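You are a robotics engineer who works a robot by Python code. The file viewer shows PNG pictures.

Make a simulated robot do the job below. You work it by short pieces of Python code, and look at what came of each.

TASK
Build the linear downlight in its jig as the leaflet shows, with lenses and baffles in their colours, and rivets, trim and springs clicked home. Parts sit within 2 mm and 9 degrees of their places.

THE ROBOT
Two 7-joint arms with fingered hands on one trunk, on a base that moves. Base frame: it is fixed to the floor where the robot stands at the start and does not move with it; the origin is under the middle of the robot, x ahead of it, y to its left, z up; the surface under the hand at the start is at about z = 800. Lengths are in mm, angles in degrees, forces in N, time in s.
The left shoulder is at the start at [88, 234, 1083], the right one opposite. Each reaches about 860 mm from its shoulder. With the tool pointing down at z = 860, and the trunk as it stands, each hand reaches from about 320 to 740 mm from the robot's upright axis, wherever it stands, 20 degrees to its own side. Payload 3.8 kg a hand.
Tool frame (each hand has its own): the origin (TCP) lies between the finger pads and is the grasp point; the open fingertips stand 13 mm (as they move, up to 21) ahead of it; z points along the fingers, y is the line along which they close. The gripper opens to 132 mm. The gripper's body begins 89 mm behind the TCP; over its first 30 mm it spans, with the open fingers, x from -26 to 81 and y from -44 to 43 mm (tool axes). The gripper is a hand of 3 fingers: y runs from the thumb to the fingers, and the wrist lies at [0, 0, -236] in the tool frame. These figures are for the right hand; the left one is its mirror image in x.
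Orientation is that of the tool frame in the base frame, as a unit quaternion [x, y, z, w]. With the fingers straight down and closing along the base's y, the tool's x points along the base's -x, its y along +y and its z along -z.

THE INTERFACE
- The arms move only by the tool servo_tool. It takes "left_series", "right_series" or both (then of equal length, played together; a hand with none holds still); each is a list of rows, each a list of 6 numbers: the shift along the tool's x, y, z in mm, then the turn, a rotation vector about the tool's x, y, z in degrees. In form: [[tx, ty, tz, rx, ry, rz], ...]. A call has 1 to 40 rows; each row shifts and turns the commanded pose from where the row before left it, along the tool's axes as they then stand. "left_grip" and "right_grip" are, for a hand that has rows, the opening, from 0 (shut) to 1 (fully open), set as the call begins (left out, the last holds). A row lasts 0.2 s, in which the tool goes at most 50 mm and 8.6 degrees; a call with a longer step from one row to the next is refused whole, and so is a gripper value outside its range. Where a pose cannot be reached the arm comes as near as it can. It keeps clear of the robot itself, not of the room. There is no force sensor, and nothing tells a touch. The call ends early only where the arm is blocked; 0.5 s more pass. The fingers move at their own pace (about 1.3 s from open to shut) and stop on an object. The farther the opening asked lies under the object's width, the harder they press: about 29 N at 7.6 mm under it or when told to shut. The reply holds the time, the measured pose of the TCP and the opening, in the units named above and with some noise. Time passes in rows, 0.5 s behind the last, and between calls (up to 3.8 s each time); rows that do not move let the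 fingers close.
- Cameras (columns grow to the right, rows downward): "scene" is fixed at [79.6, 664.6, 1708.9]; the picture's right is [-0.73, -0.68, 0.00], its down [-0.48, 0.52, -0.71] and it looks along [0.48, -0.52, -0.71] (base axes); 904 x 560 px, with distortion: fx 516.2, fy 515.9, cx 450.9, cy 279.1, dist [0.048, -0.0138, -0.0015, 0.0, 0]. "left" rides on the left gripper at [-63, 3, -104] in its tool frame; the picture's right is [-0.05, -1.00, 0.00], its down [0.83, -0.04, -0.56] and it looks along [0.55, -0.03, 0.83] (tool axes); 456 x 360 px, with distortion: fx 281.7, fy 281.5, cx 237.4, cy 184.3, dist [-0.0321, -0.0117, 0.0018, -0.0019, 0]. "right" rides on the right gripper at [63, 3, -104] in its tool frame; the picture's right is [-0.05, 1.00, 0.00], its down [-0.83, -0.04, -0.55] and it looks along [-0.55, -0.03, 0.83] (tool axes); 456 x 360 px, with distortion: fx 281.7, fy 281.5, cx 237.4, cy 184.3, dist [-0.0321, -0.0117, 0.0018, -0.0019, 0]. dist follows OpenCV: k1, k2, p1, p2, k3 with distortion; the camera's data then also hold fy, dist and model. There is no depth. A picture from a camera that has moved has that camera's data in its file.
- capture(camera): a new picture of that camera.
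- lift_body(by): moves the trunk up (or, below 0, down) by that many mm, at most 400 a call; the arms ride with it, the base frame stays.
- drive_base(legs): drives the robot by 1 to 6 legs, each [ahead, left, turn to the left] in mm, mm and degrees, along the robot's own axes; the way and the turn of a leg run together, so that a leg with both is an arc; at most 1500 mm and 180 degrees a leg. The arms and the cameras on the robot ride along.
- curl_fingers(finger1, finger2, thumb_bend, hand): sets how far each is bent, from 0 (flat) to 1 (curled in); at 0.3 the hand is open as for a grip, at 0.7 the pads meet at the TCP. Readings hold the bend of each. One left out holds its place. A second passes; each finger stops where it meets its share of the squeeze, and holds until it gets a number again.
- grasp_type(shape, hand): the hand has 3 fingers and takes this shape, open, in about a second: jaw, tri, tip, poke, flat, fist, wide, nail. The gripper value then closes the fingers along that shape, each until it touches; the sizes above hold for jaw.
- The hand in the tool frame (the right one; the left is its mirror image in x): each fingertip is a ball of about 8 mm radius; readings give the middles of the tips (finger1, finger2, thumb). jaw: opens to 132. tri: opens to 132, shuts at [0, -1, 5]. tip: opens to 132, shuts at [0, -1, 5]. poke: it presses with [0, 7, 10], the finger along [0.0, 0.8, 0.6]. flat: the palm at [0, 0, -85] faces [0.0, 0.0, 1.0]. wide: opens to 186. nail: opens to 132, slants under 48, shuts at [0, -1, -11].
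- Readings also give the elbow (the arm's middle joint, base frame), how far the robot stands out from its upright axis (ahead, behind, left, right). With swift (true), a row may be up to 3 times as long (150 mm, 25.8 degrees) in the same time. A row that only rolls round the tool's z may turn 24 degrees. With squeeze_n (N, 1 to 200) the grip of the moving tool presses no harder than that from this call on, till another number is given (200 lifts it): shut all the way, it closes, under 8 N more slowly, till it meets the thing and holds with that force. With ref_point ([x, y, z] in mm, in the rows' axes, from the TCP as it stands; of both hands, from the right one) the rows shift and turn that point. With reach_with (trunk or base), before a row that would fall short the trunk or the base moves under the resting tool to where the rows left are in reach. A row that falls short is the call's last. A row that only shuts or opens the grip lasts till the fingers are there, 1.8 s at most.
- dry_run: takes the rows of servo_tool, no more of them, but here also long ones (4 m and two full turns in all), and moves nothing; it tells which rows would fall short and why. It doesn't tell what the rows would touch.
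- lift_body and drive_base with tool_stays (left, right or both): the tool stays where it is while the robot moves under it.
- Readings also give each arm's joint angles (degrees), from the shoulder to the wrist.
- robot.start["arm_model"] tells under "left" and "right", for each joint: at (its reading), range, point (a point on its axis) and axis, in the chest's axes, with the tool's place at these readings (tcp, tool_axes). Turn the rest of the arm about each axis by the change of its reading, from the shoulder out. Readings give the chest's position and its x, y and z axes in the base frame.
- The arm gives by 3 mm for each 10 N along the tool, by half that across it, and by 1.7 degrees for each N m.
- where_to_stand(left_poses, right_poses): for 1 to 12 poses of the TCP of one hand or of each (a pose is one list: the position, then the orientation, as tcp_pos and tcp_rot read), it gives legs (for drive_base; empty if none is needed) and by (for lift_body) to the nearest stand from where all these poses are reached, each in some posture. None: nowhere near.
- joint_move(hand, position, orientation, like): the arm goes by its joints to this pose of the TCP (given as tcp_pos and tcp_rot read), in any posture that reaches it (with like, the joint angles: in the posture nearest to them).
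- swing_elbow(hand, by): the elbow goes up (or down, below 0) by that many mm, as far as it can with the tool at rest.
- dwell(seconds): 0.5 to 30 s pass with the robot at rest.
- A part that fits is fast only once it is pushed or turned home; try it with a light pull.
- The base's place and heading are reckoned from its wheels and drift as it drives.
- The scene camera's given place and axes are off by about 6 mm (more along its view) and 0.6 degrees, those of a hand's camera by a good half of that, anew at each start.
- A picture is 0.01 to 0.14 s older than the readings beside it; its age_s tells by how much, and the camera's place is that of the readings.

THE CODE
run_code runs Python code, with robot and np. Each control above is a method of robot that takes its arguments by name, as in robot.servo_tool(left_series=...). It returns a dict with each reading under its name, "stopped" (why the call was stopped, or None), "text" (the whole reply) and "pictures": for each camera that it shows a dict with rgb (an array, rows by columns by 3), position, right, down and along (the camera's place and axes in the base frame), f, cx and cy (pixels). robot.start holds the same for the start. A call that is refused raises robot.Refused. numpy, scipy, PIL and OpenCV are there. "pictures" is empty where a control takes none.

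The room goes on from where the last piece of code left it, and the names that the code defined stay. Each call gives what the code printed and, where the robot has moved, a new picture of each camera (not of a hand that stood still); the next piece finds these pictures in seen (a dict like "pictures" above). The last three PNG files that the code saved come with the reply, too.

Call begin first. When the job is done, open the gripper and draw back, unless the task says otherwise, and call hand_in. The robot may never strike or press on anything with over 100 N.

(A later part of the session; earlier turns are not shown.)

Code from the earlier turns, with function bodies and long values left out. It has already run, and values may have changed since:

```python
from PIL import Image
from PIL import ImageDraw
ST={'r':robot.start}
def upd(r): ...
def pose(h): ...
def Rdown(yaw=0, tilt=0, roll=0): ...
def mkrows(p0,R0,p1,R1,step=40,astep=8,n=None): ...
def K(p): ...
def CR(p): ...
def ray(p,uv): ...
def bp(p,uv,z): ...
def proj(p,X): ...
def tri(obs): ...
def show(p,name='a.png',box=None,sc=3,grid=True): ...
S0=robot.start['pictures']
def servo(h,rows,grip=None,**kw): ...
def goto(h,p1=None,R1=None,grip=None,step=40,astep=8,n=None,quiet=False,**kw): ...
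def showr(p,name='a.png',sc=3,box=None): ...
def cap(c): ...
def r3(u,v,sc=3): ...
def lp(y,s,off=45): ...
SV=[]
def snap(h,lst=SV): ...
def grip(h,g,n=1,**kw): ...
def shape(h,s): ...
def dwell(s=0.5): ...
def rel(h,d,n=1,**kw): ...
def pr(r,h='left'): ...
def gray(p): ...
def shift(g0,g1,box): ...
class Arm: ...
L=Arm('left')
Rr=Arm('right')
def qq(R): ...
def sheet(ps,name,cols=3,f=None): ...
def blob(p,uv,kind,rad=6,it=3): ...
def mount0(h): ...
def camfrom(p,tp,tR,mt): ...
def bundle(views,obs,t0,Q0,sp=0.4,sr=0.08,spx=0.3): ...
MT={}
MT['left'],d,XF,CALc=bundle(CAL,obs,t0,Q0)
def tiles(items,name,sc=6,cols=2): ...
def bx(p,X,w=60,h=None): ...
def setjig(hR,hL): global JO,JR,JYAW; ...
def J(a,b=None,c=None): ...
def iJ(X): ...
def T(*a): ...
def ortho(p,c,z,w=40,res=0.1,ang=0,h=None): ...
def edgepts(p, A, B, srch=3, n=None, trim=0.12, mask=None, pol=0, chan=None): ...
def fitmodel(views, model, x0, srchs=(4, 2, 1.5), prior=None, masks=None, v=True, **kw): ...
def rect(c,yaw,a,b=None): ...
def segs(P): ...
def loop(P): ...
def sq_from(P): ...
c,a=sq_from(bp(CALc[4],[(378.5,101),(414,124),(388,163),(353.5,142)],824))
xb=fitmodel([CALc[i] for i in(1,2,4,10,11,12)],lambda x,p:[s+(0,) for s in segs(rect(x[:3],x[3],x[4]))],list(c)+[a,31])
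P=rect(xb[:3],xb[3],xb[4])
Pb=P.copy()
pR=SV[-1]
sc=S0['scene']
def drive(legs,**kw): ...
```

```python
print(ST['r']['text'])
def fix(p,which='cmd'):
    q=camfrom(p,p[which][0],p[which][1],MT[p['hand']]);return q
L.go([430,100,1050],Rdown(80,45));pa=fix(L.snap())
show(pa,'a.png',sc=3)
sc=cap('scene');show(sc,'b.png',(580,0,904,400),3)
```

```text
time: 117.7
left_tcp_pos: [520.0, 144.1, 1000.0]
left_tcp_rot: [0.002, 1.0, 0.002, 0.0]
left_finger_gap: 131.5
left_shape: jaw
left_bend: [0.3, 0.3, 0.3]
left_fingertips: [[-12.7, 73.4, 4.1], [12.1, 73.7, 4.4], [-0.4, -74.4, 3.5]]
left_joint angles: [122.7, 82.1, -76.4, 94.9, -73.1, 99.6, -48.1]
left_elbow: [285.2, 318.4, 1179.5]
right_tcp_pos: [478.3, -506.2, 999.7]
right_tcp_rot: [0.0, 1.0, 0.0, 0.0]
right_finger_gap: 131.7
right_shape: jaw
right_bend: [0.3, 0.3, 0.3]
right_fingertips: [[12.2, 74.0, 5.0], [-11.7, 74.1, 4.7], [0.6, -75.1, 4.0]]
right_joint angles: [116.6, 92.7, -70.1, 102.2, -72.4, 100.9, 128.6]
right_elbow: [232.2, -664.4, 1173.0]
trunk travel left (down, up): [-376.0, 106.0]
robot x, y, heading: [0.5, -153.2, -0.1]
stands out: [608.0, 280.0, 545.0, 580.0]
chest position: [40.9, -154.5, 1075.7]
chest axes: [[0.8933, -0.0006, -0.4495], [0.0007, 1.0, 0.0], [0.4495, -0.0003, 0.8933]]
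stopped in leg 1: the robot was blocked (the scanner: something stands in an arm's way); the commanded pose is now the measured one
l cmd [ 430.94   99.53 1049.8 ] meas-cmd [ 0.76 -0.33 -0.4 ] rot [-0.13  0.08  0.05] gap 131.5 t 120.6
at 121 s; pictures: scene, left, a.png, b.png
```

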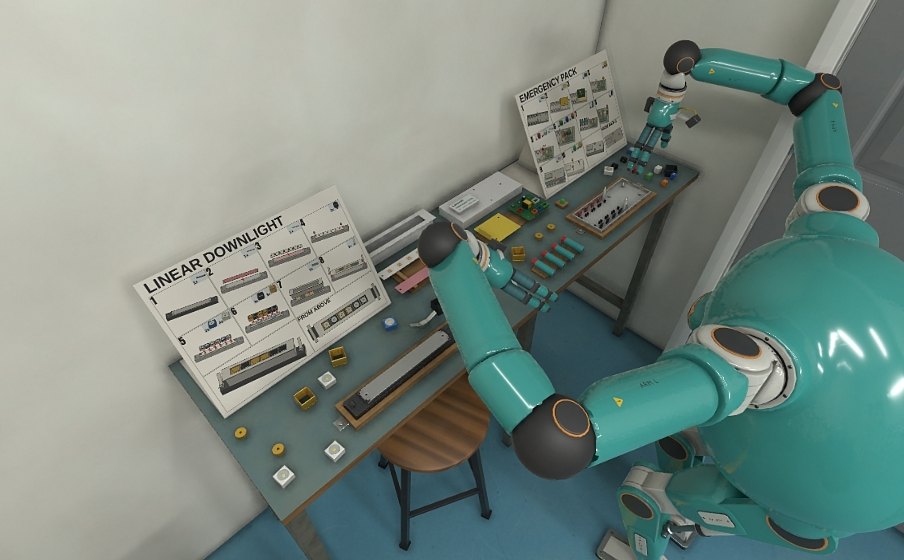

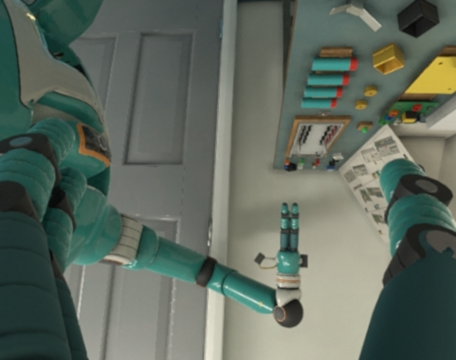

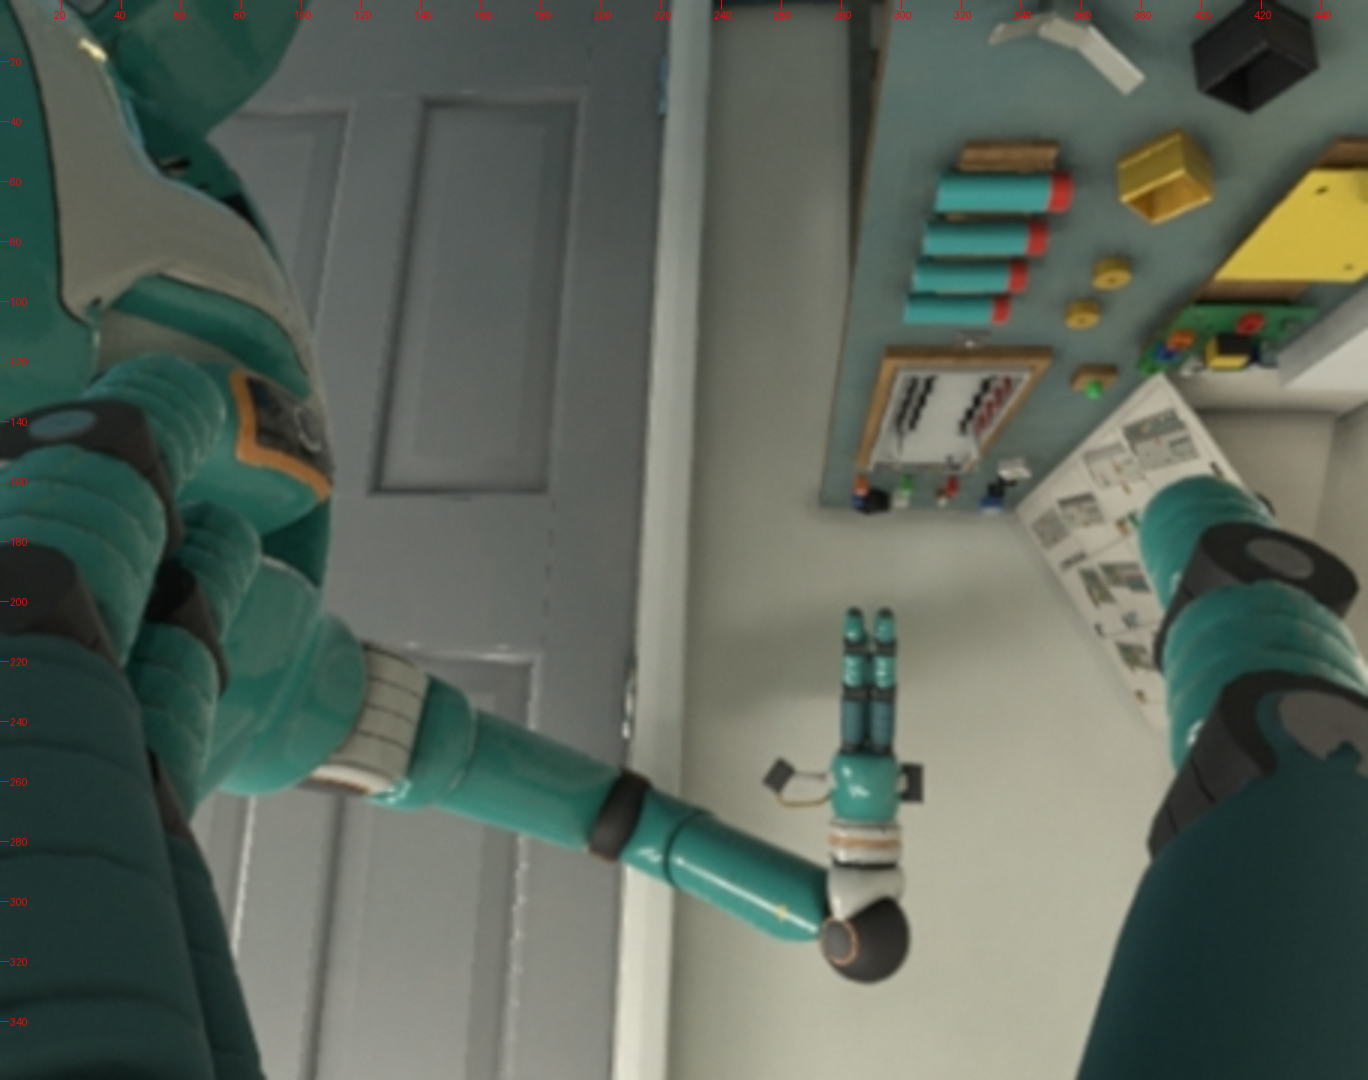

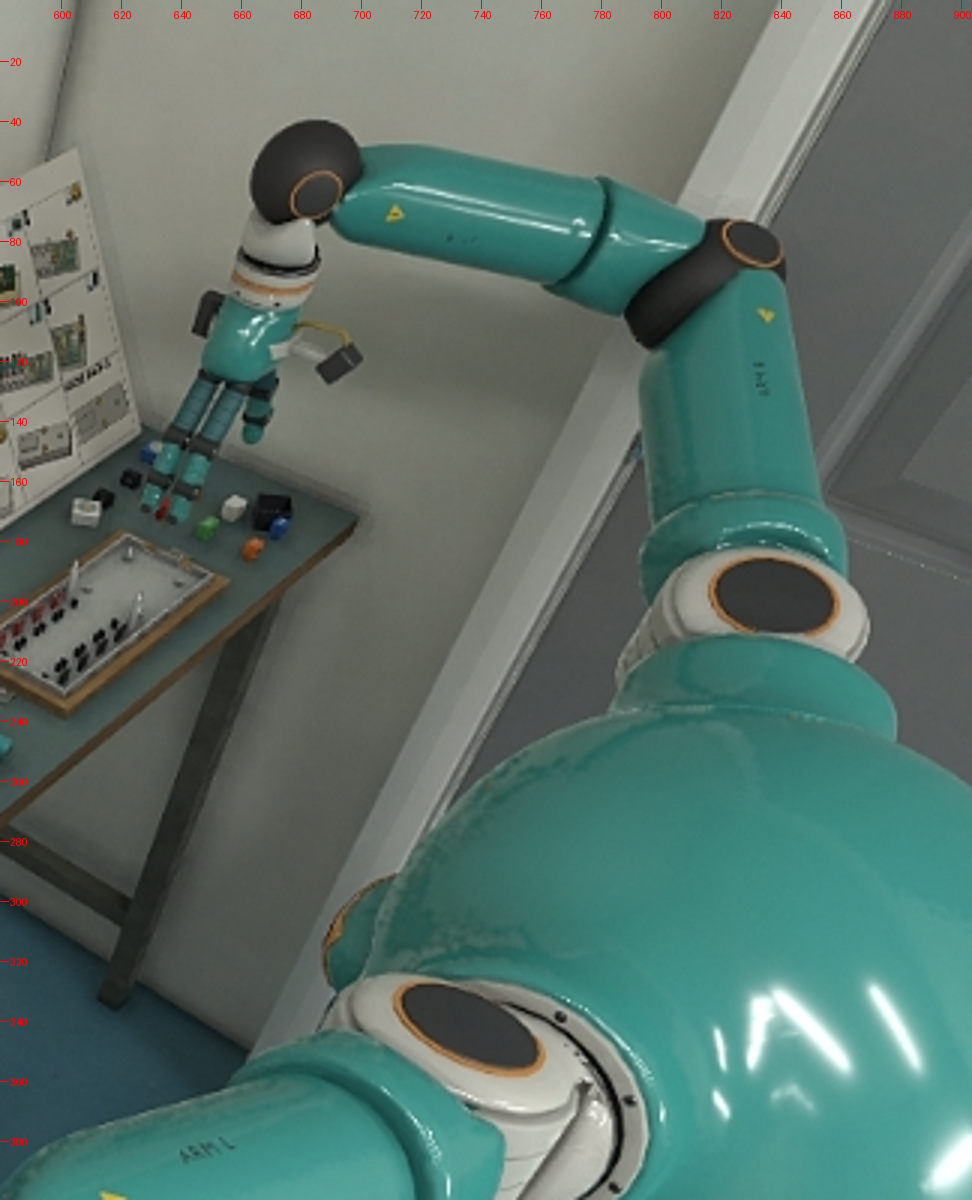

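```python
def vline(p,uv,q,uv2):
    d=ray(p,uv)[0][:2];e=ray(q,uv2)[0][:2]
    t=np.linalg.solve(np.c_[d,-e],q['position'][:2]-p['position'][:2]);return p['position'][:2]+t[0]*d
print('frame left boundary',vline(sc,(770,133),pa,(229,180)))
print('frame/door boundary',vline(sc,(780,172),pa,(212,180)))
print('hinge',tri([(sc,(792,148)),(pa,(209,232))]))
print('floor line',bp(sc,[(580,298),(662,351)],0), bp(pa,[(240,2),(280,3)],0))
print('table corner',tri([(sc,(699,171)),(pa,(273,167))]))
```

```text
frame left boundary [ 294.5  -691.98]
frame/door boundary [ 235.73 -695.94]
hinge (array([ 237.47, -681.15, 1053.28]), [array([-0.4, -0.8]), array([-0.5, -0.4])])
floor line [[ 735.12 -896.4     0.  ]
 [ 328.97 -870.35   -0.  ]] [[ 278.94 -862.68    0.  ]
 [ 462.47 -883.53    0.  ]]
table corner (array([ 446.44, -863.94,  797.37]), [array([1.7, 3.3]), array([2.2, 1.9])])
at 121 s; pictures: none, as the robot has not moved
```

```python
Rr.go([480,-330,1000],Rdown(0));print(ST['r']['right_elbow'])
pa=fix(L.snap())
L.go([690,40,1050],Rdown(65,45));pb=fix(L.snap())
tiles([(pa,(150,120,300,300)),(pb,(150,120,300,300))],'a.png',5)
```

```text
r cmd [ 480.48 -329.85 1000.51] meas-cmd [0.22 0.15 0.49] rot [-0.12  0.   -0.03] gap 131.7 t 122.5
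[330.3, -583.5, 1181.6]
!! ['left hand out of reach, approached as far as the arm can: row 6 (row 6: joint 6 at its end (1 is at the shoulder); short by 32.0 mm and 2.0 degrees)']
l cmd [ 621.    57.2 1049.8] meas-cmd [0. 0. 0.] rot [0. 0. 0.] gap 131.5 t 124.8
at 125 s; pictures: scene, right, left, a.png
```

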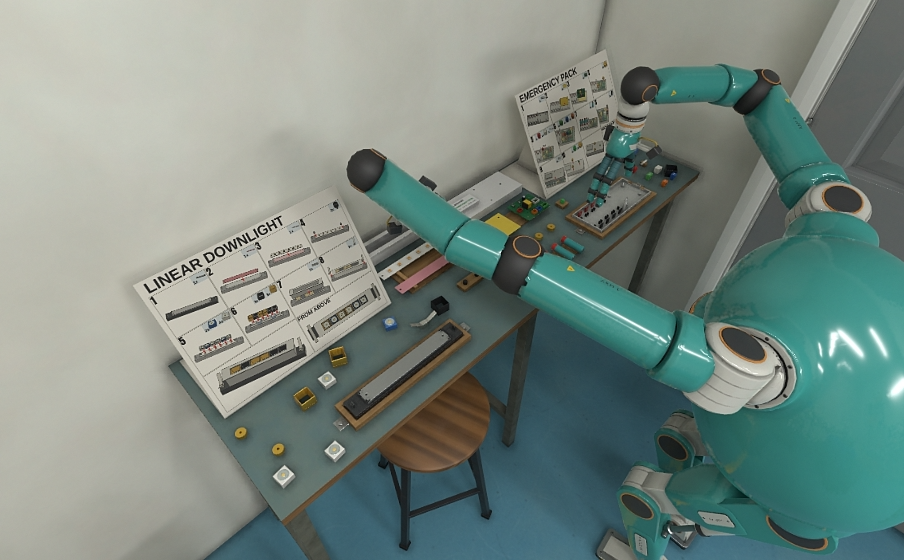

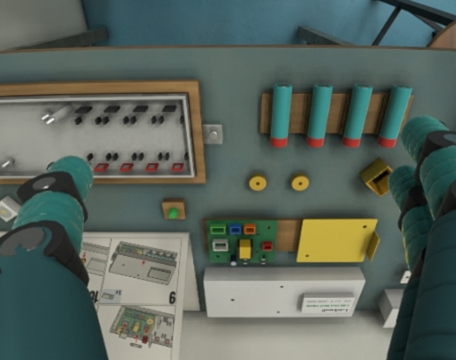

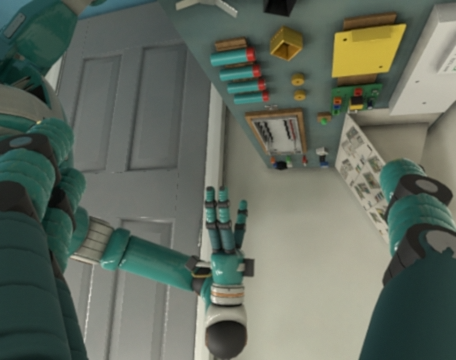

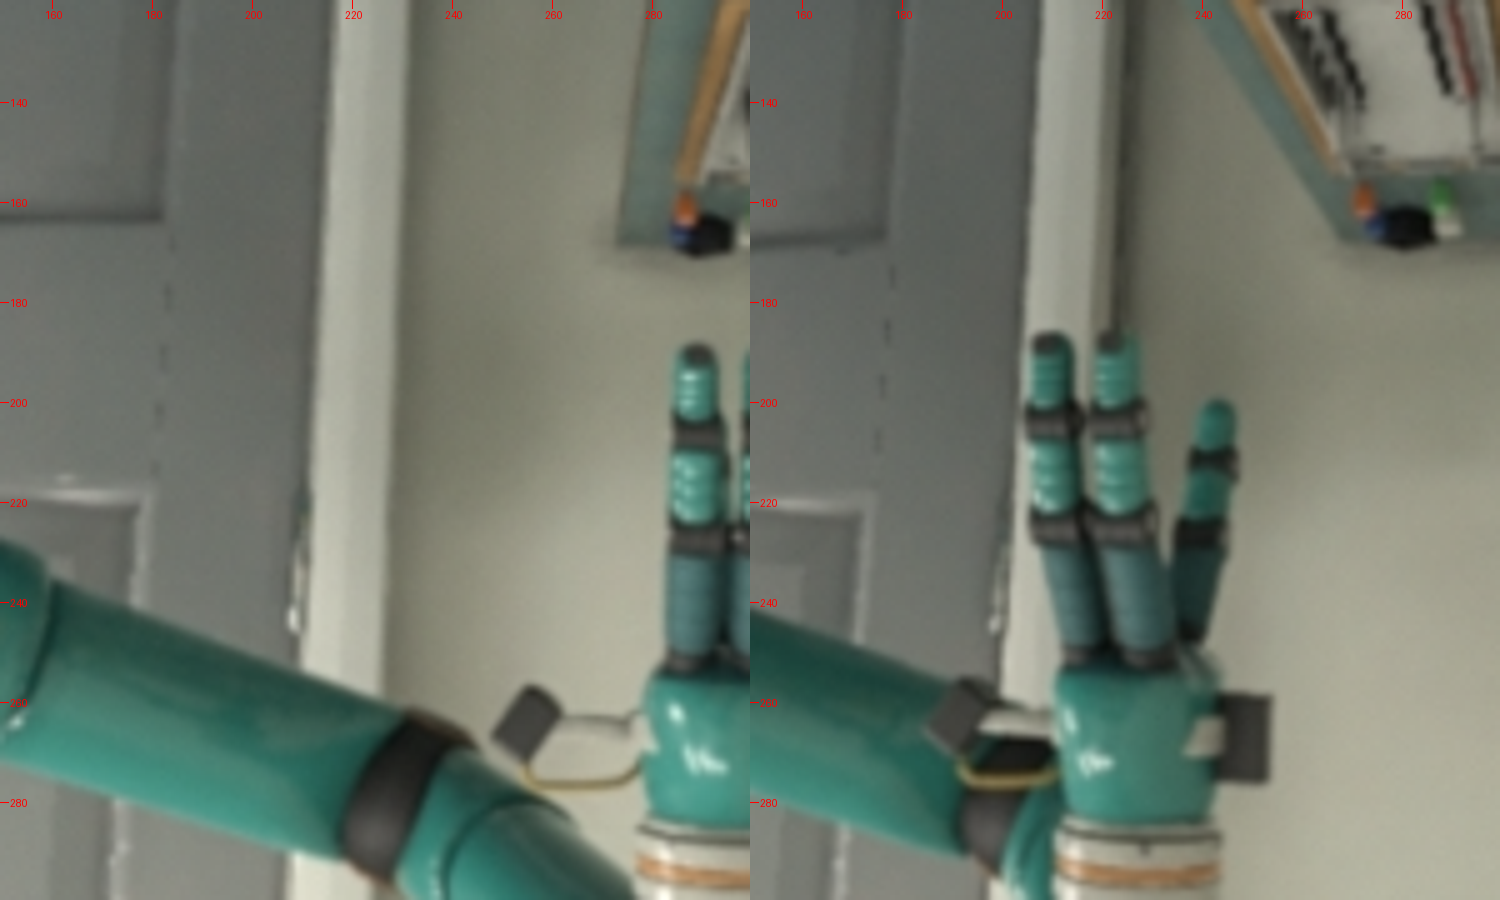

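```python
print('frame front door side',vline(pa,(214,160),pb,(205.5,160)))
print('frame front wall side',vline(pa,(229,160),pb,(219,160)))
print('door panel',tri([(pa,(181.5,163)),(pb,(176.5,167))]))
print('table corner',tri([(pa,(273,168.5)),(pb,(268,167.5))]))
print('mid leg',bp(sc,(510,445),0))
L.go([470,150,1020],Rdown(20,0))
```

```text
frame front door side [ 230.06 -732.99]
frame front wall side [ 284.9  -728.95]
door panel (array([ 109.29, -737.23,  810.31]), [array([-0. ,  0.1]), array([-0. , -0.1])])
table corner (array([ 437.93, -844.23,  800.51]), [array([ 0. , -0.1]), array([-0. ,  0.2])])
mid leg [ 526.06 -123.      0.  ]
l cmd [ 469.72  149.06 1019.77] meas-cmd [-0.22 -0.76  0.03] rot [-0.03 -0.07 -0.13] gap 131.5 t 127.7
at 128 s; pictures: scene, left
```

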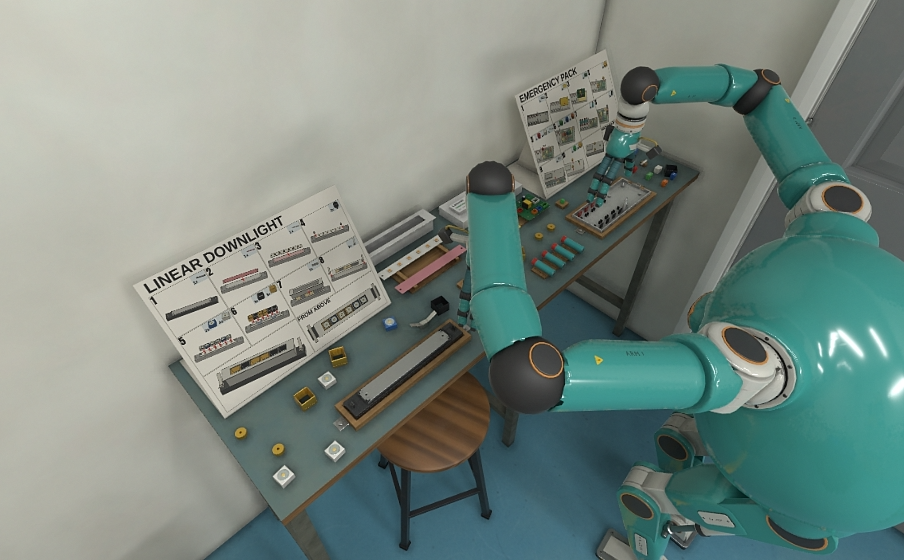

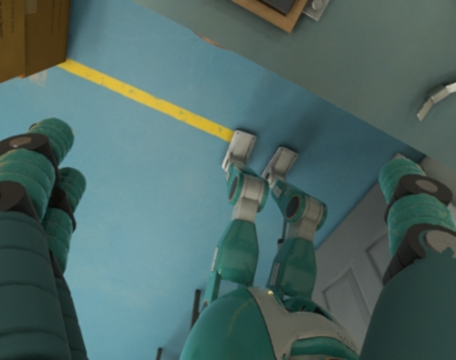

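```python
r=drive([[0,68,0],[210,0,0]])
print(r['right_elbow'],r['right_joint angles'])
for p,R in [([643,-800,810],Rdown(0)),([643,-800,810],Rdown(-90)),([643,-800,900],Rdown(-80)),([499,-766,815],Rdown(-45)),([640,-651,810],Rdown(-30)),([540,0,815],Rdown(0)),([540,0,815],Rdown(90))]:
    print(p,Rr.dry(p,R))
```

```text
[216.2, -86.5, -0.1] [554.0, 280.0, 567.0, 490.0] [685.0, 216.8, 1019.8] [696.9, -262.9, 1000.5] 130.8
[547.3, -515.5, 1180.1] [123.7, 70.2, -71.2, 104.6, -71.1, 99.1, 154.4]
[643, -800, 810] every row is in reach
[643, -800, 810] every row is in reach
[643, -800, 900] every row is in reach
[499, -766, 815] every row is in reach
[640, -651, 810] every row is in reach
[540, 0, 815] every row is in reach
[540, 0, 815] every row is in reach
at 131 s; pictures: scene, right, left
```

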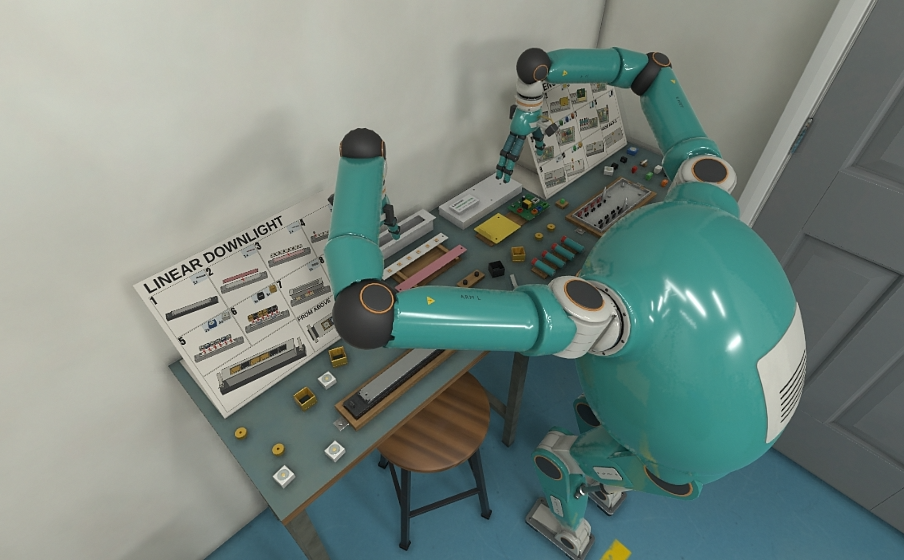

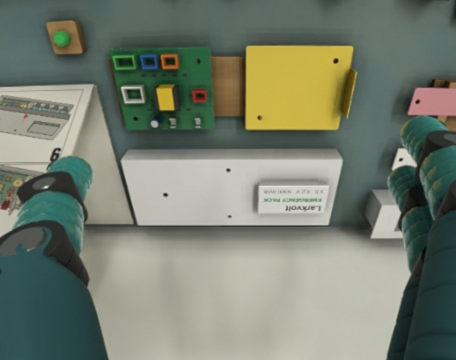

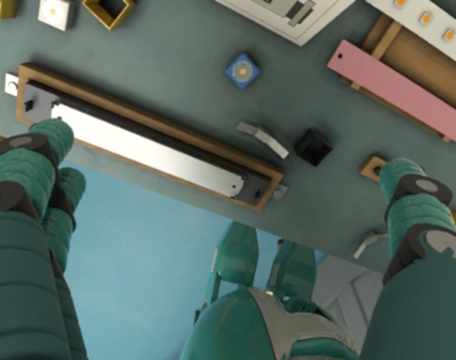

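```python
CR_=[]
views=[([620,-270,900],Rdown(0,0)),([640,-250,880],Rdown(-20,20)),([630,-240,880],Rdown(45,10,10)),([640,-220,880],Rdown(90,0)),([640,-250,900],Rdown(90,22)),
([640,-230,875],Rdown(135,10,-10)),([640,-230,880],Rdown(180,15)),([640,-260,920],Rdown(180,-5)),([620,-260,880],Rdown(230,10)),([620,-260,875],Rdown(265,15,8))]
for p,R in views:
    t=Rr.dry(p,R)
    if not t.startswith('every'): print('skip',p,t);continue
    Rr.go(p,R);CR_.append(Rr.snap())
sheet(CR_,'a.png')
```

```text
r cmd [ 620.14 -270.23  900.36] meas-cmd [ 0.16 -0.17  0.34] rot [-0.04 -0.01 -0.07] gap 131.7 t 132.0
r cmd [ 640.32 -249.75  880.06] meas-cmd [0.58 0.55 0.14] rot [-0.12  0.03 -0.05] gap 131.7 t 133.6
r cmd [ 630.03 -239.92  879.66] meas-cmd [-0.03  0.22 -0.96] rot [ 0.13 -0.2   0.16] gap 131.7 t 136.4
r cmd [ 639.96 -219.77  879.85] meas-cmd [-0.16  0.87 -0.65] rot [ 0.13 -0.13  0.13] gap 131.7 t 138.5
r cmd [ 640.08 -250.    900.12] meas-cmd [ 0.42 -0.    0.58] rot [ 0.07  0.19 -0.11] gap 131.7 t 140.1
r cmd [ 640.04 -230.02  874.96] meas-cmd [ 0.16 -0.18 -0.26] rot [ 0.1  -0.15  0.  ] gap 131.7 t 142.3
r cmd [ 640.   -229.87  880.17] meas-cmd [0.1  0.87 1.13] rot [0.05 0.05 0.31] gap 131.7 t 144.5
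r cmd [ 640.   -260.24  919.9 ] meas-cmd [-0.1  -1.86 -0.8 ] rot [0.1  0.14 0.2 ] gap 131.7 t 146.1
r cmd [ 620.12 -260.12  880.01] meas-cmd [ 0.98 -0.98  0.09] rot [-0.04 -0.14  0.11] gap 131.7 t 148.4
r cmd [ 619.98 -259.98  875.05] meas-cmd [-0.18  0.08  0.55] rot [ 0.2  -0.06 -0.01] gap 131.7 t 150.3
at 151 s; pictures: scene, right, a.png
```

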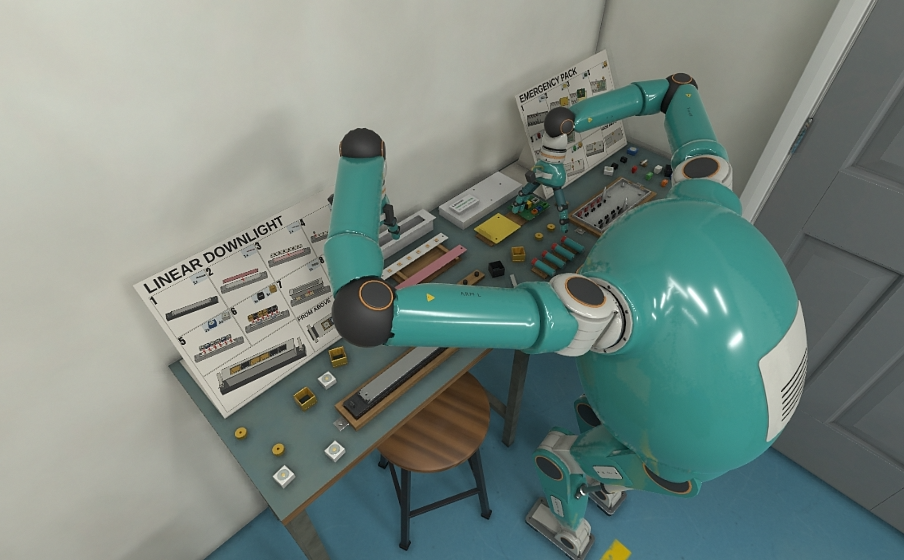

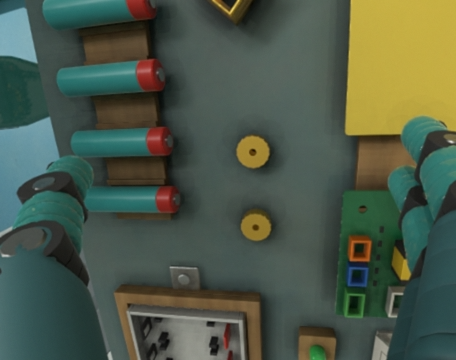

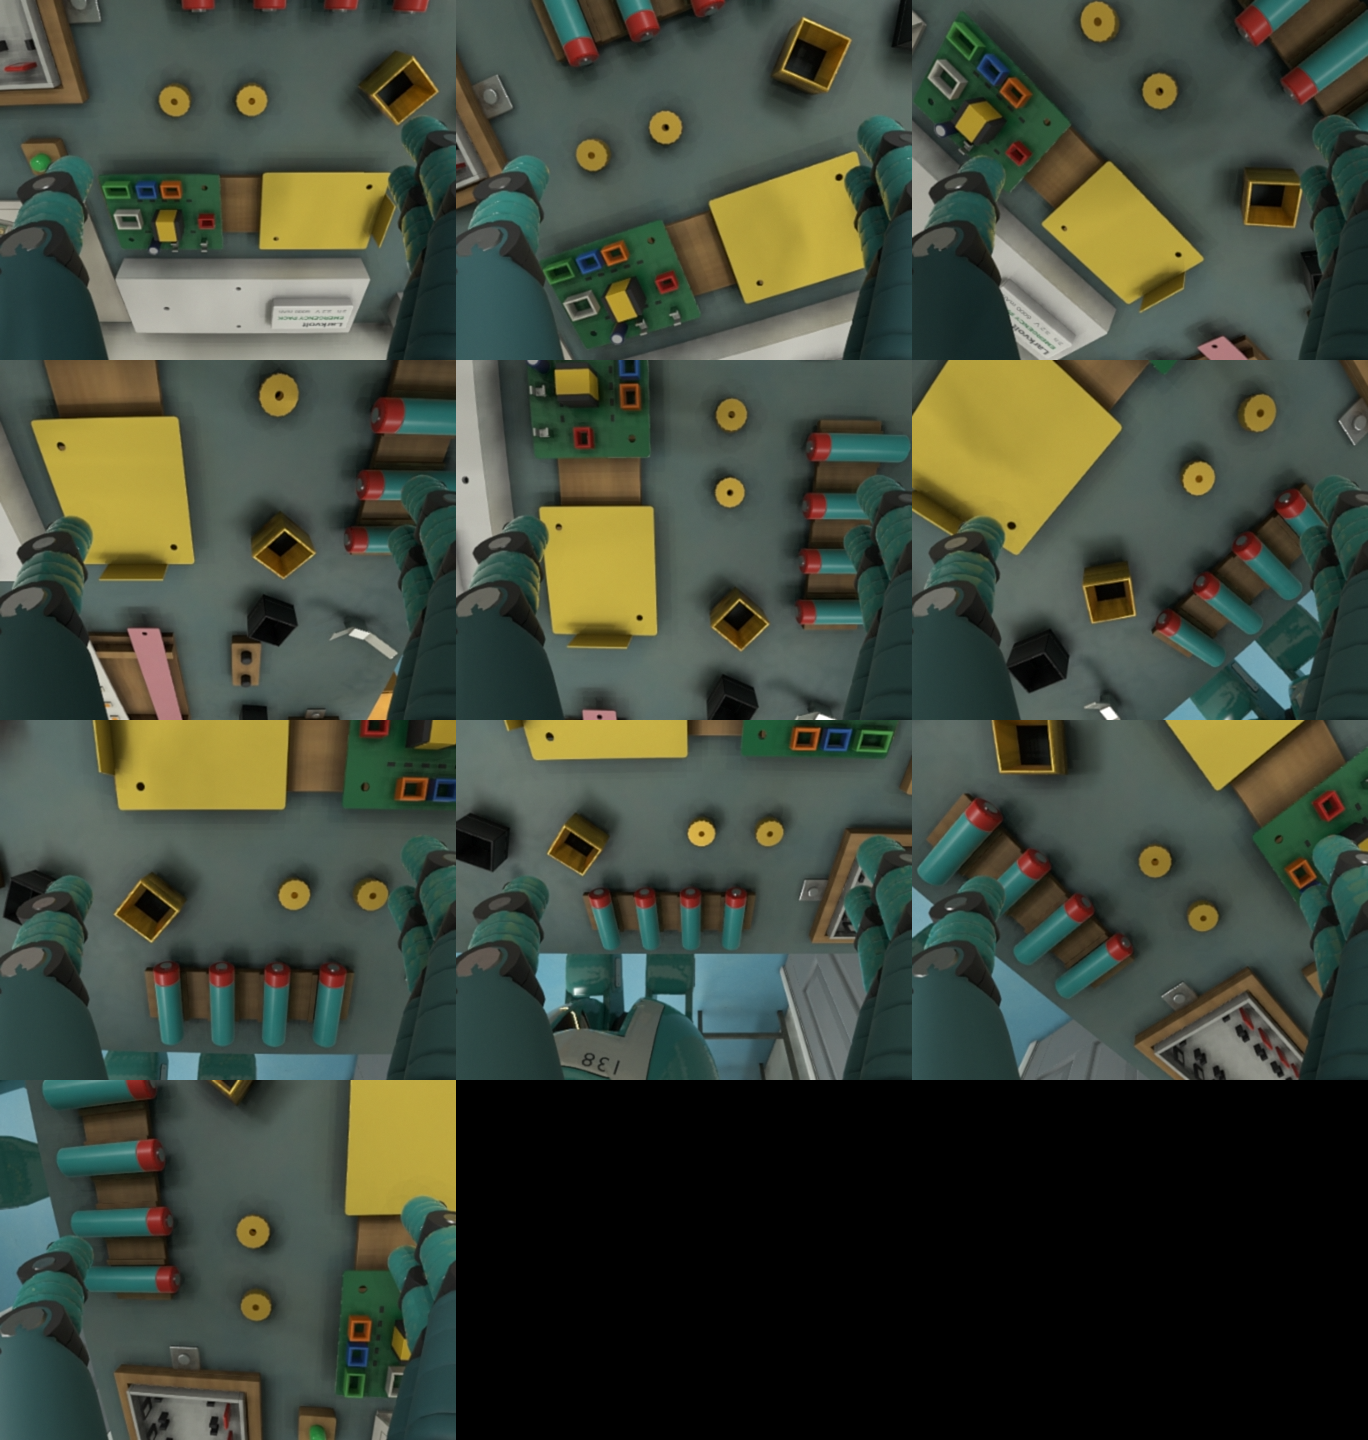

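```python
man={0:dict(d2=(174,101),d1=(251,101),pA=(369,186),pB=(276,238)),1:dict(d2=(135,155),d1=(209,127),pA=(382,177),pB=(303,283)),2:dict(d2=(186,21),d1=(247,91),pA=(266,255),pB=(151,225)),
3:dict(d1=(278,35),pA=(174,187),pB=(61,85)),4:dict(d2=(275,55),d1=(274,132),pA=(183,258),pB=(102,166)),5:dict(d2=(348,53),d1=(286,119),pA=(99,165)),6:dict(d1=(294,175),d2=(372,176),pA=(140,66)),
7:dict(d1=(245,113),d2=(313,114),pA=(93,16)),8:dict(d1=(242,142),d2=(291,197)),9:dict(d1=(252,152),d2=(255,227))}
def blob2(p,uv,kind,rad=7):
    # centroid of the half-level region (saturating weights)
    im=p['rgb'].astype(float)
    s={'dark':-im.mean(2),'bright':im.mean(2),'yellow':(im[...,0]+im[...,1])/2-im[...,2],'orange':im[...,0]-im[...,2]}[kind]
    u,v=uv;yy,xx=np.mgrid[:im.shape[0],:im.shape[1]]
    for i in range(3):
        d2=(xx-u)**2+(yy-v)**2;m=d2<=rad**2;bg=np.median(s[m&(d2>(rad-1.5)**2)]);pk=s[m].max()
        w=np.clip((s-bg)/(pk-bg+1e-6)-0.2,0,0.3)*m
        u=(w*xx).sum()/w.sum();v=(w*yy).sum()/w.sum()
    return np.array([u,v])
obsR=[(i,k,blob2(CR_[i],uv,'dark',7)) for i,d in man.items() for k,uv in d.items()]
t0r,Q0r=mount0('right');print(t0r)
MT['right'],d,XR,CRc=bundle(CR_,obsR,t0r,Q0r)
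Rr.go([600,-300,930],Rdown(130))
Rr.go([600,-400,930],Rdown(0))
for y in (-500,-580,-640):
    Rr.go([590,y,930],Rdown(-20));print(ST['r']['right_elbow'],ST['r']['right_joint angles'])
```

```text
[  62.99    3.54 -103.61]
mount d [-2.27 -1.35  4.17 -0.03 -0.4  -0.12] sd [0.62 0.54 1.17 0.15 0.18 0.29]
px rms 0.09786149726428747 pose rms [0.18 0.34 0.26 0.02 0.01 0.03]
d1 [ 617.5  -263.44  813.63] [0.21 0.22 1.04]
d2 [ 615.05 -315.3   813.91] [0.42 0.56 1.03]
pA [ 689.07 -172.58  817.03] [0.63 0.65 1.06]
pB [ 740.93 -245.64  818.03] [1.06 0.62 1.34]
r cmd [ 600.11 -300.06  929.93] meas-cmd [ 1.09 -0.54 -0.73] rot [ 0.04  0.09 -0.06] gap 131.7 t 154.7
r cmd [ 599.92 -399.91  929.87] meas-cmd [-0.22  1.11 -0.57] rot [ 0.31  0.   -0.2 ] gap 131.7 t 158.5
r cmd [ 589.73 -500.01  929.62] meas-cmd [-1.73 -0.09 -2.22] rot [-0.03  0.12  0.11] gap 131.7 t 159.7
[322.9, -633.2, 1175.8] [113.1, 116.5, -81.8, 123.4, -73.3, 86.4, 141.9]
r cmd [ 589.93 -579.97  929.86] meas-cmd [-0.43  0.47 -0.56] rot [0.11 0.09 0.08] gap 131.7 t 160.5
[296.2, -633.9, 1177.3] [109.0, 121.2, -82.8, 112.2, -73.1, 86.2, 125.3]
r cmd [ 589.9  -639.98  929.9 ] meas-cmd [-0.6   0.28 -0.3 ] rot [0.12 0.09 0.09] gap 131.7 t 161.3
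[292.7, -633.4, 1176.4] [111.7, 121.8, -88.3, 102.1, -73.9, 86.9, 114.1]
at 161 s; pictures: scene, right
```

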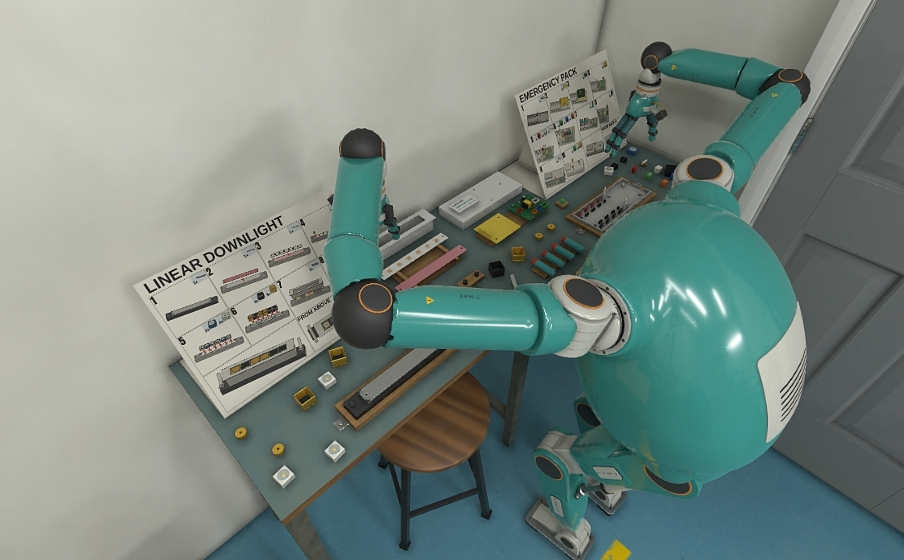

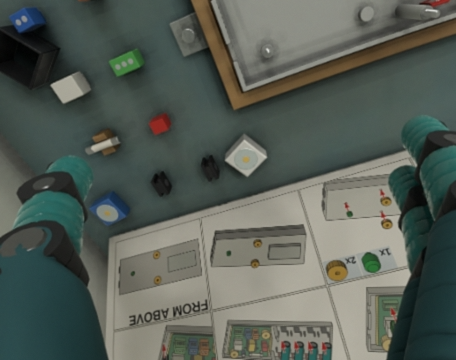

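```python
FV=[fix(Rr.snap())]
for p,R in [([600,-650,880],Rdown(-20,-10)),([590,-730,890],Rdown(-60,-5)),([580,-750,890],Rdown(-90,-10)),([510,-720,890],Rdown(-90,-10)),([510,-720,900],Rdown(-40,-15))]:
    t=Rr.dry(p,R)
    if not t.startswith('every'): print('skip',p,t);continue
    Rr.go(p,R);FV.append(fix(Rr.snap()));print(ST['r']['right_elbow'],ST['r']['right_joint angles'])
sheet(FV,'a.png')
```

```text
r cmd [ 600.11 -649.94  879.99] meas-cmd [0.69 1.04 0.21] rot [ 0.14  0.07 -0.01] gap 131.7 t 162.5
[272.7, -629.3, 1177.3] [107.3, 125.7, -94.1, 109.2, -80.2, 67.3, 116.2]
r cmd [ 589.99 -730.    890.01] meas-cmd [ 0.21 -0.    0.29] rot [ 0.17 -0.13 -0.2 ] gap 131.7 t 164.6
[298.4, -631.1, 1174.4] [104.6, 121.2, -93.0, 90.2, -75.5, 75.4, 140.7]
r cmd [ 580.39 -750.02  889.98] meas-cmd [2.21 0.22 0.12] rot [0.18 0.09 0.03] gap 131.7 t 166.3
[299.9, -631.0, 1180.6] [100.3, 121.0, -89.8, 90.6, -80.7, 76.1, 172.3]
r cmd [ 509.96 -720.    890.03] meas-cmd [ 0.14 -0.2   0.37] rot [ 0.1  -0.04 -0.4 ] gap 131.7 t 168.4
[253.0, -594.8, 1245.6] [68.8, 136.2, -73.5, 107.4, -69.5, 60.3, 172.5]
r cmd [ 510.22 -720.05  900.06] meas-cmd [ 1.88 -0.15  0.64] rot [ 0.02 -0.16  0.02] gap 131.7 t 170.7
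[208.1, -580.7, 1245.6] [79.6, 142.8, -83.7, 112.4, -69.8, 50.3, 119.1]
at 171 s; pictures: scene, right, a.png
```

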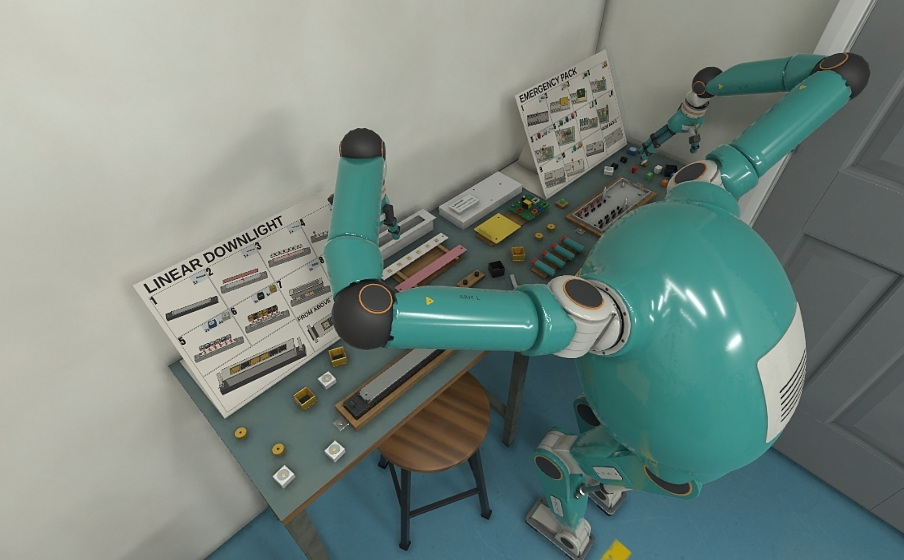

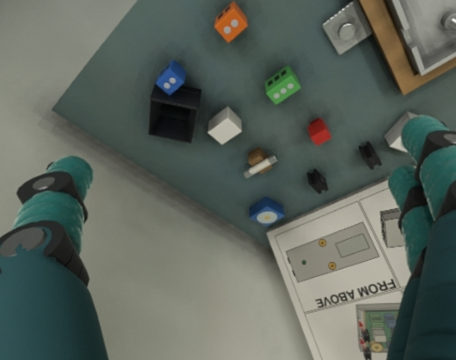

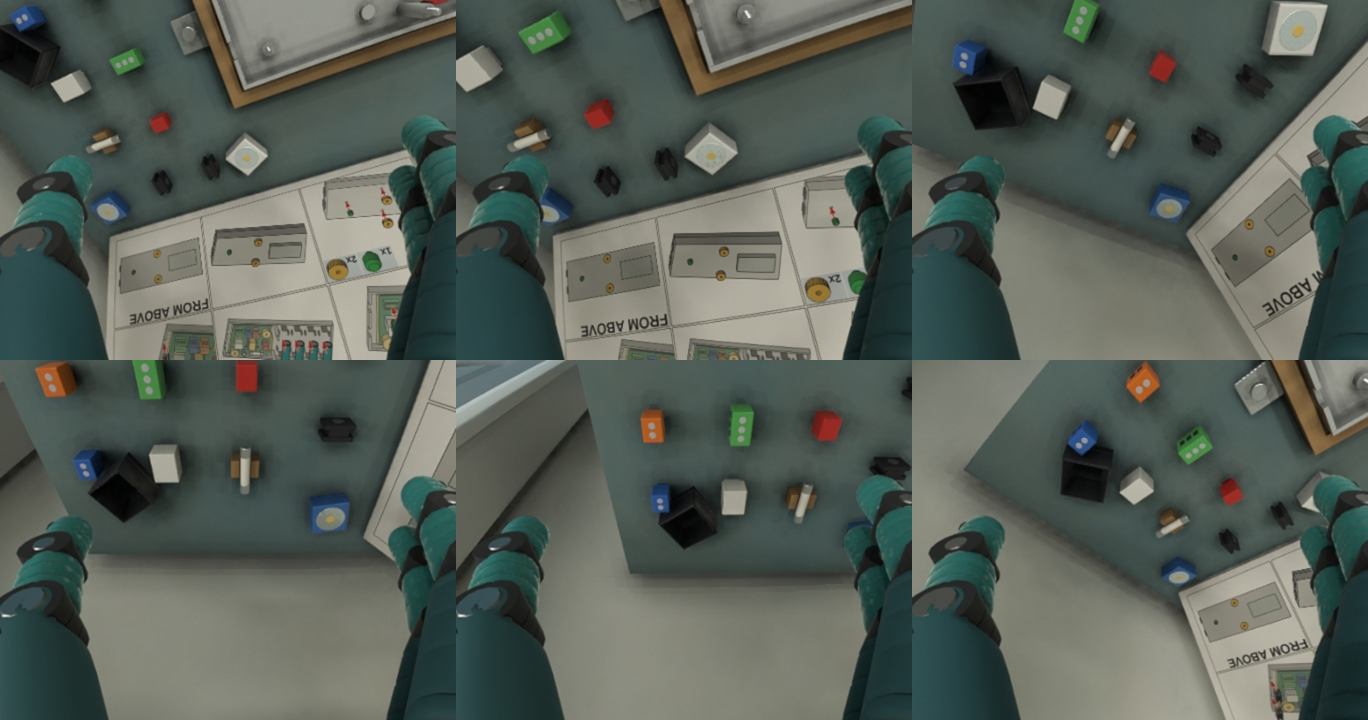

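```python
def orthoim(p,c,z,w=40,res=0.15,gain=1,gamma=1):
    a=ortho(p,c,z,w,res).astype(float)/255
    im=Image.fromarray((np.clip(a*gain,0,1)**gamma*255).astype(np.uint8));d=ImageDraw.Draw(im)
    for x in range(int((c[0]-w)//10+1)*10,int(c[0]+w),10):
        v=(w-(x-c[0]))/res;d.line([0,v,8,v],fill=(255,0,0));d.text((10,v-5),str(x),fill=(255,0,0))
    for y in range(int((c[1]-w)//10+1)*10,int(c[1]+w),10):
        u=(w-(y-c[1]))/res;d.line([u,0,u,8],fill=(255,0,0));d.text((u-10,9),str(y),fill=(255,0,0))
    return np.array(im)
def sheeta(ims,name,cols=2):
    ims=list(ims)
    while len(ims)%cols: ims.append(np.zeros_like(ims[0]))
    Image.fromarray(np.vstack([np.hstack(ims[i:i+cols]) for i in range(0,len(ims),cols)])).save(name)
sheeta([orthoim(FV[i],(503,-765),824,50,gamma=0.6) for i in (2,3,4,5)],'a.png')
sheeta([orthoim(FV[0],(640,-660),814,50),orthoim(FV[2],(640,-660),814,50),orthoim(FV[2],(645,-810),814,50),orthoim(FV[3],(645,-810),814,50)],'b.png')
```

```text
at 171 s; pictures: a.png, b.png
```

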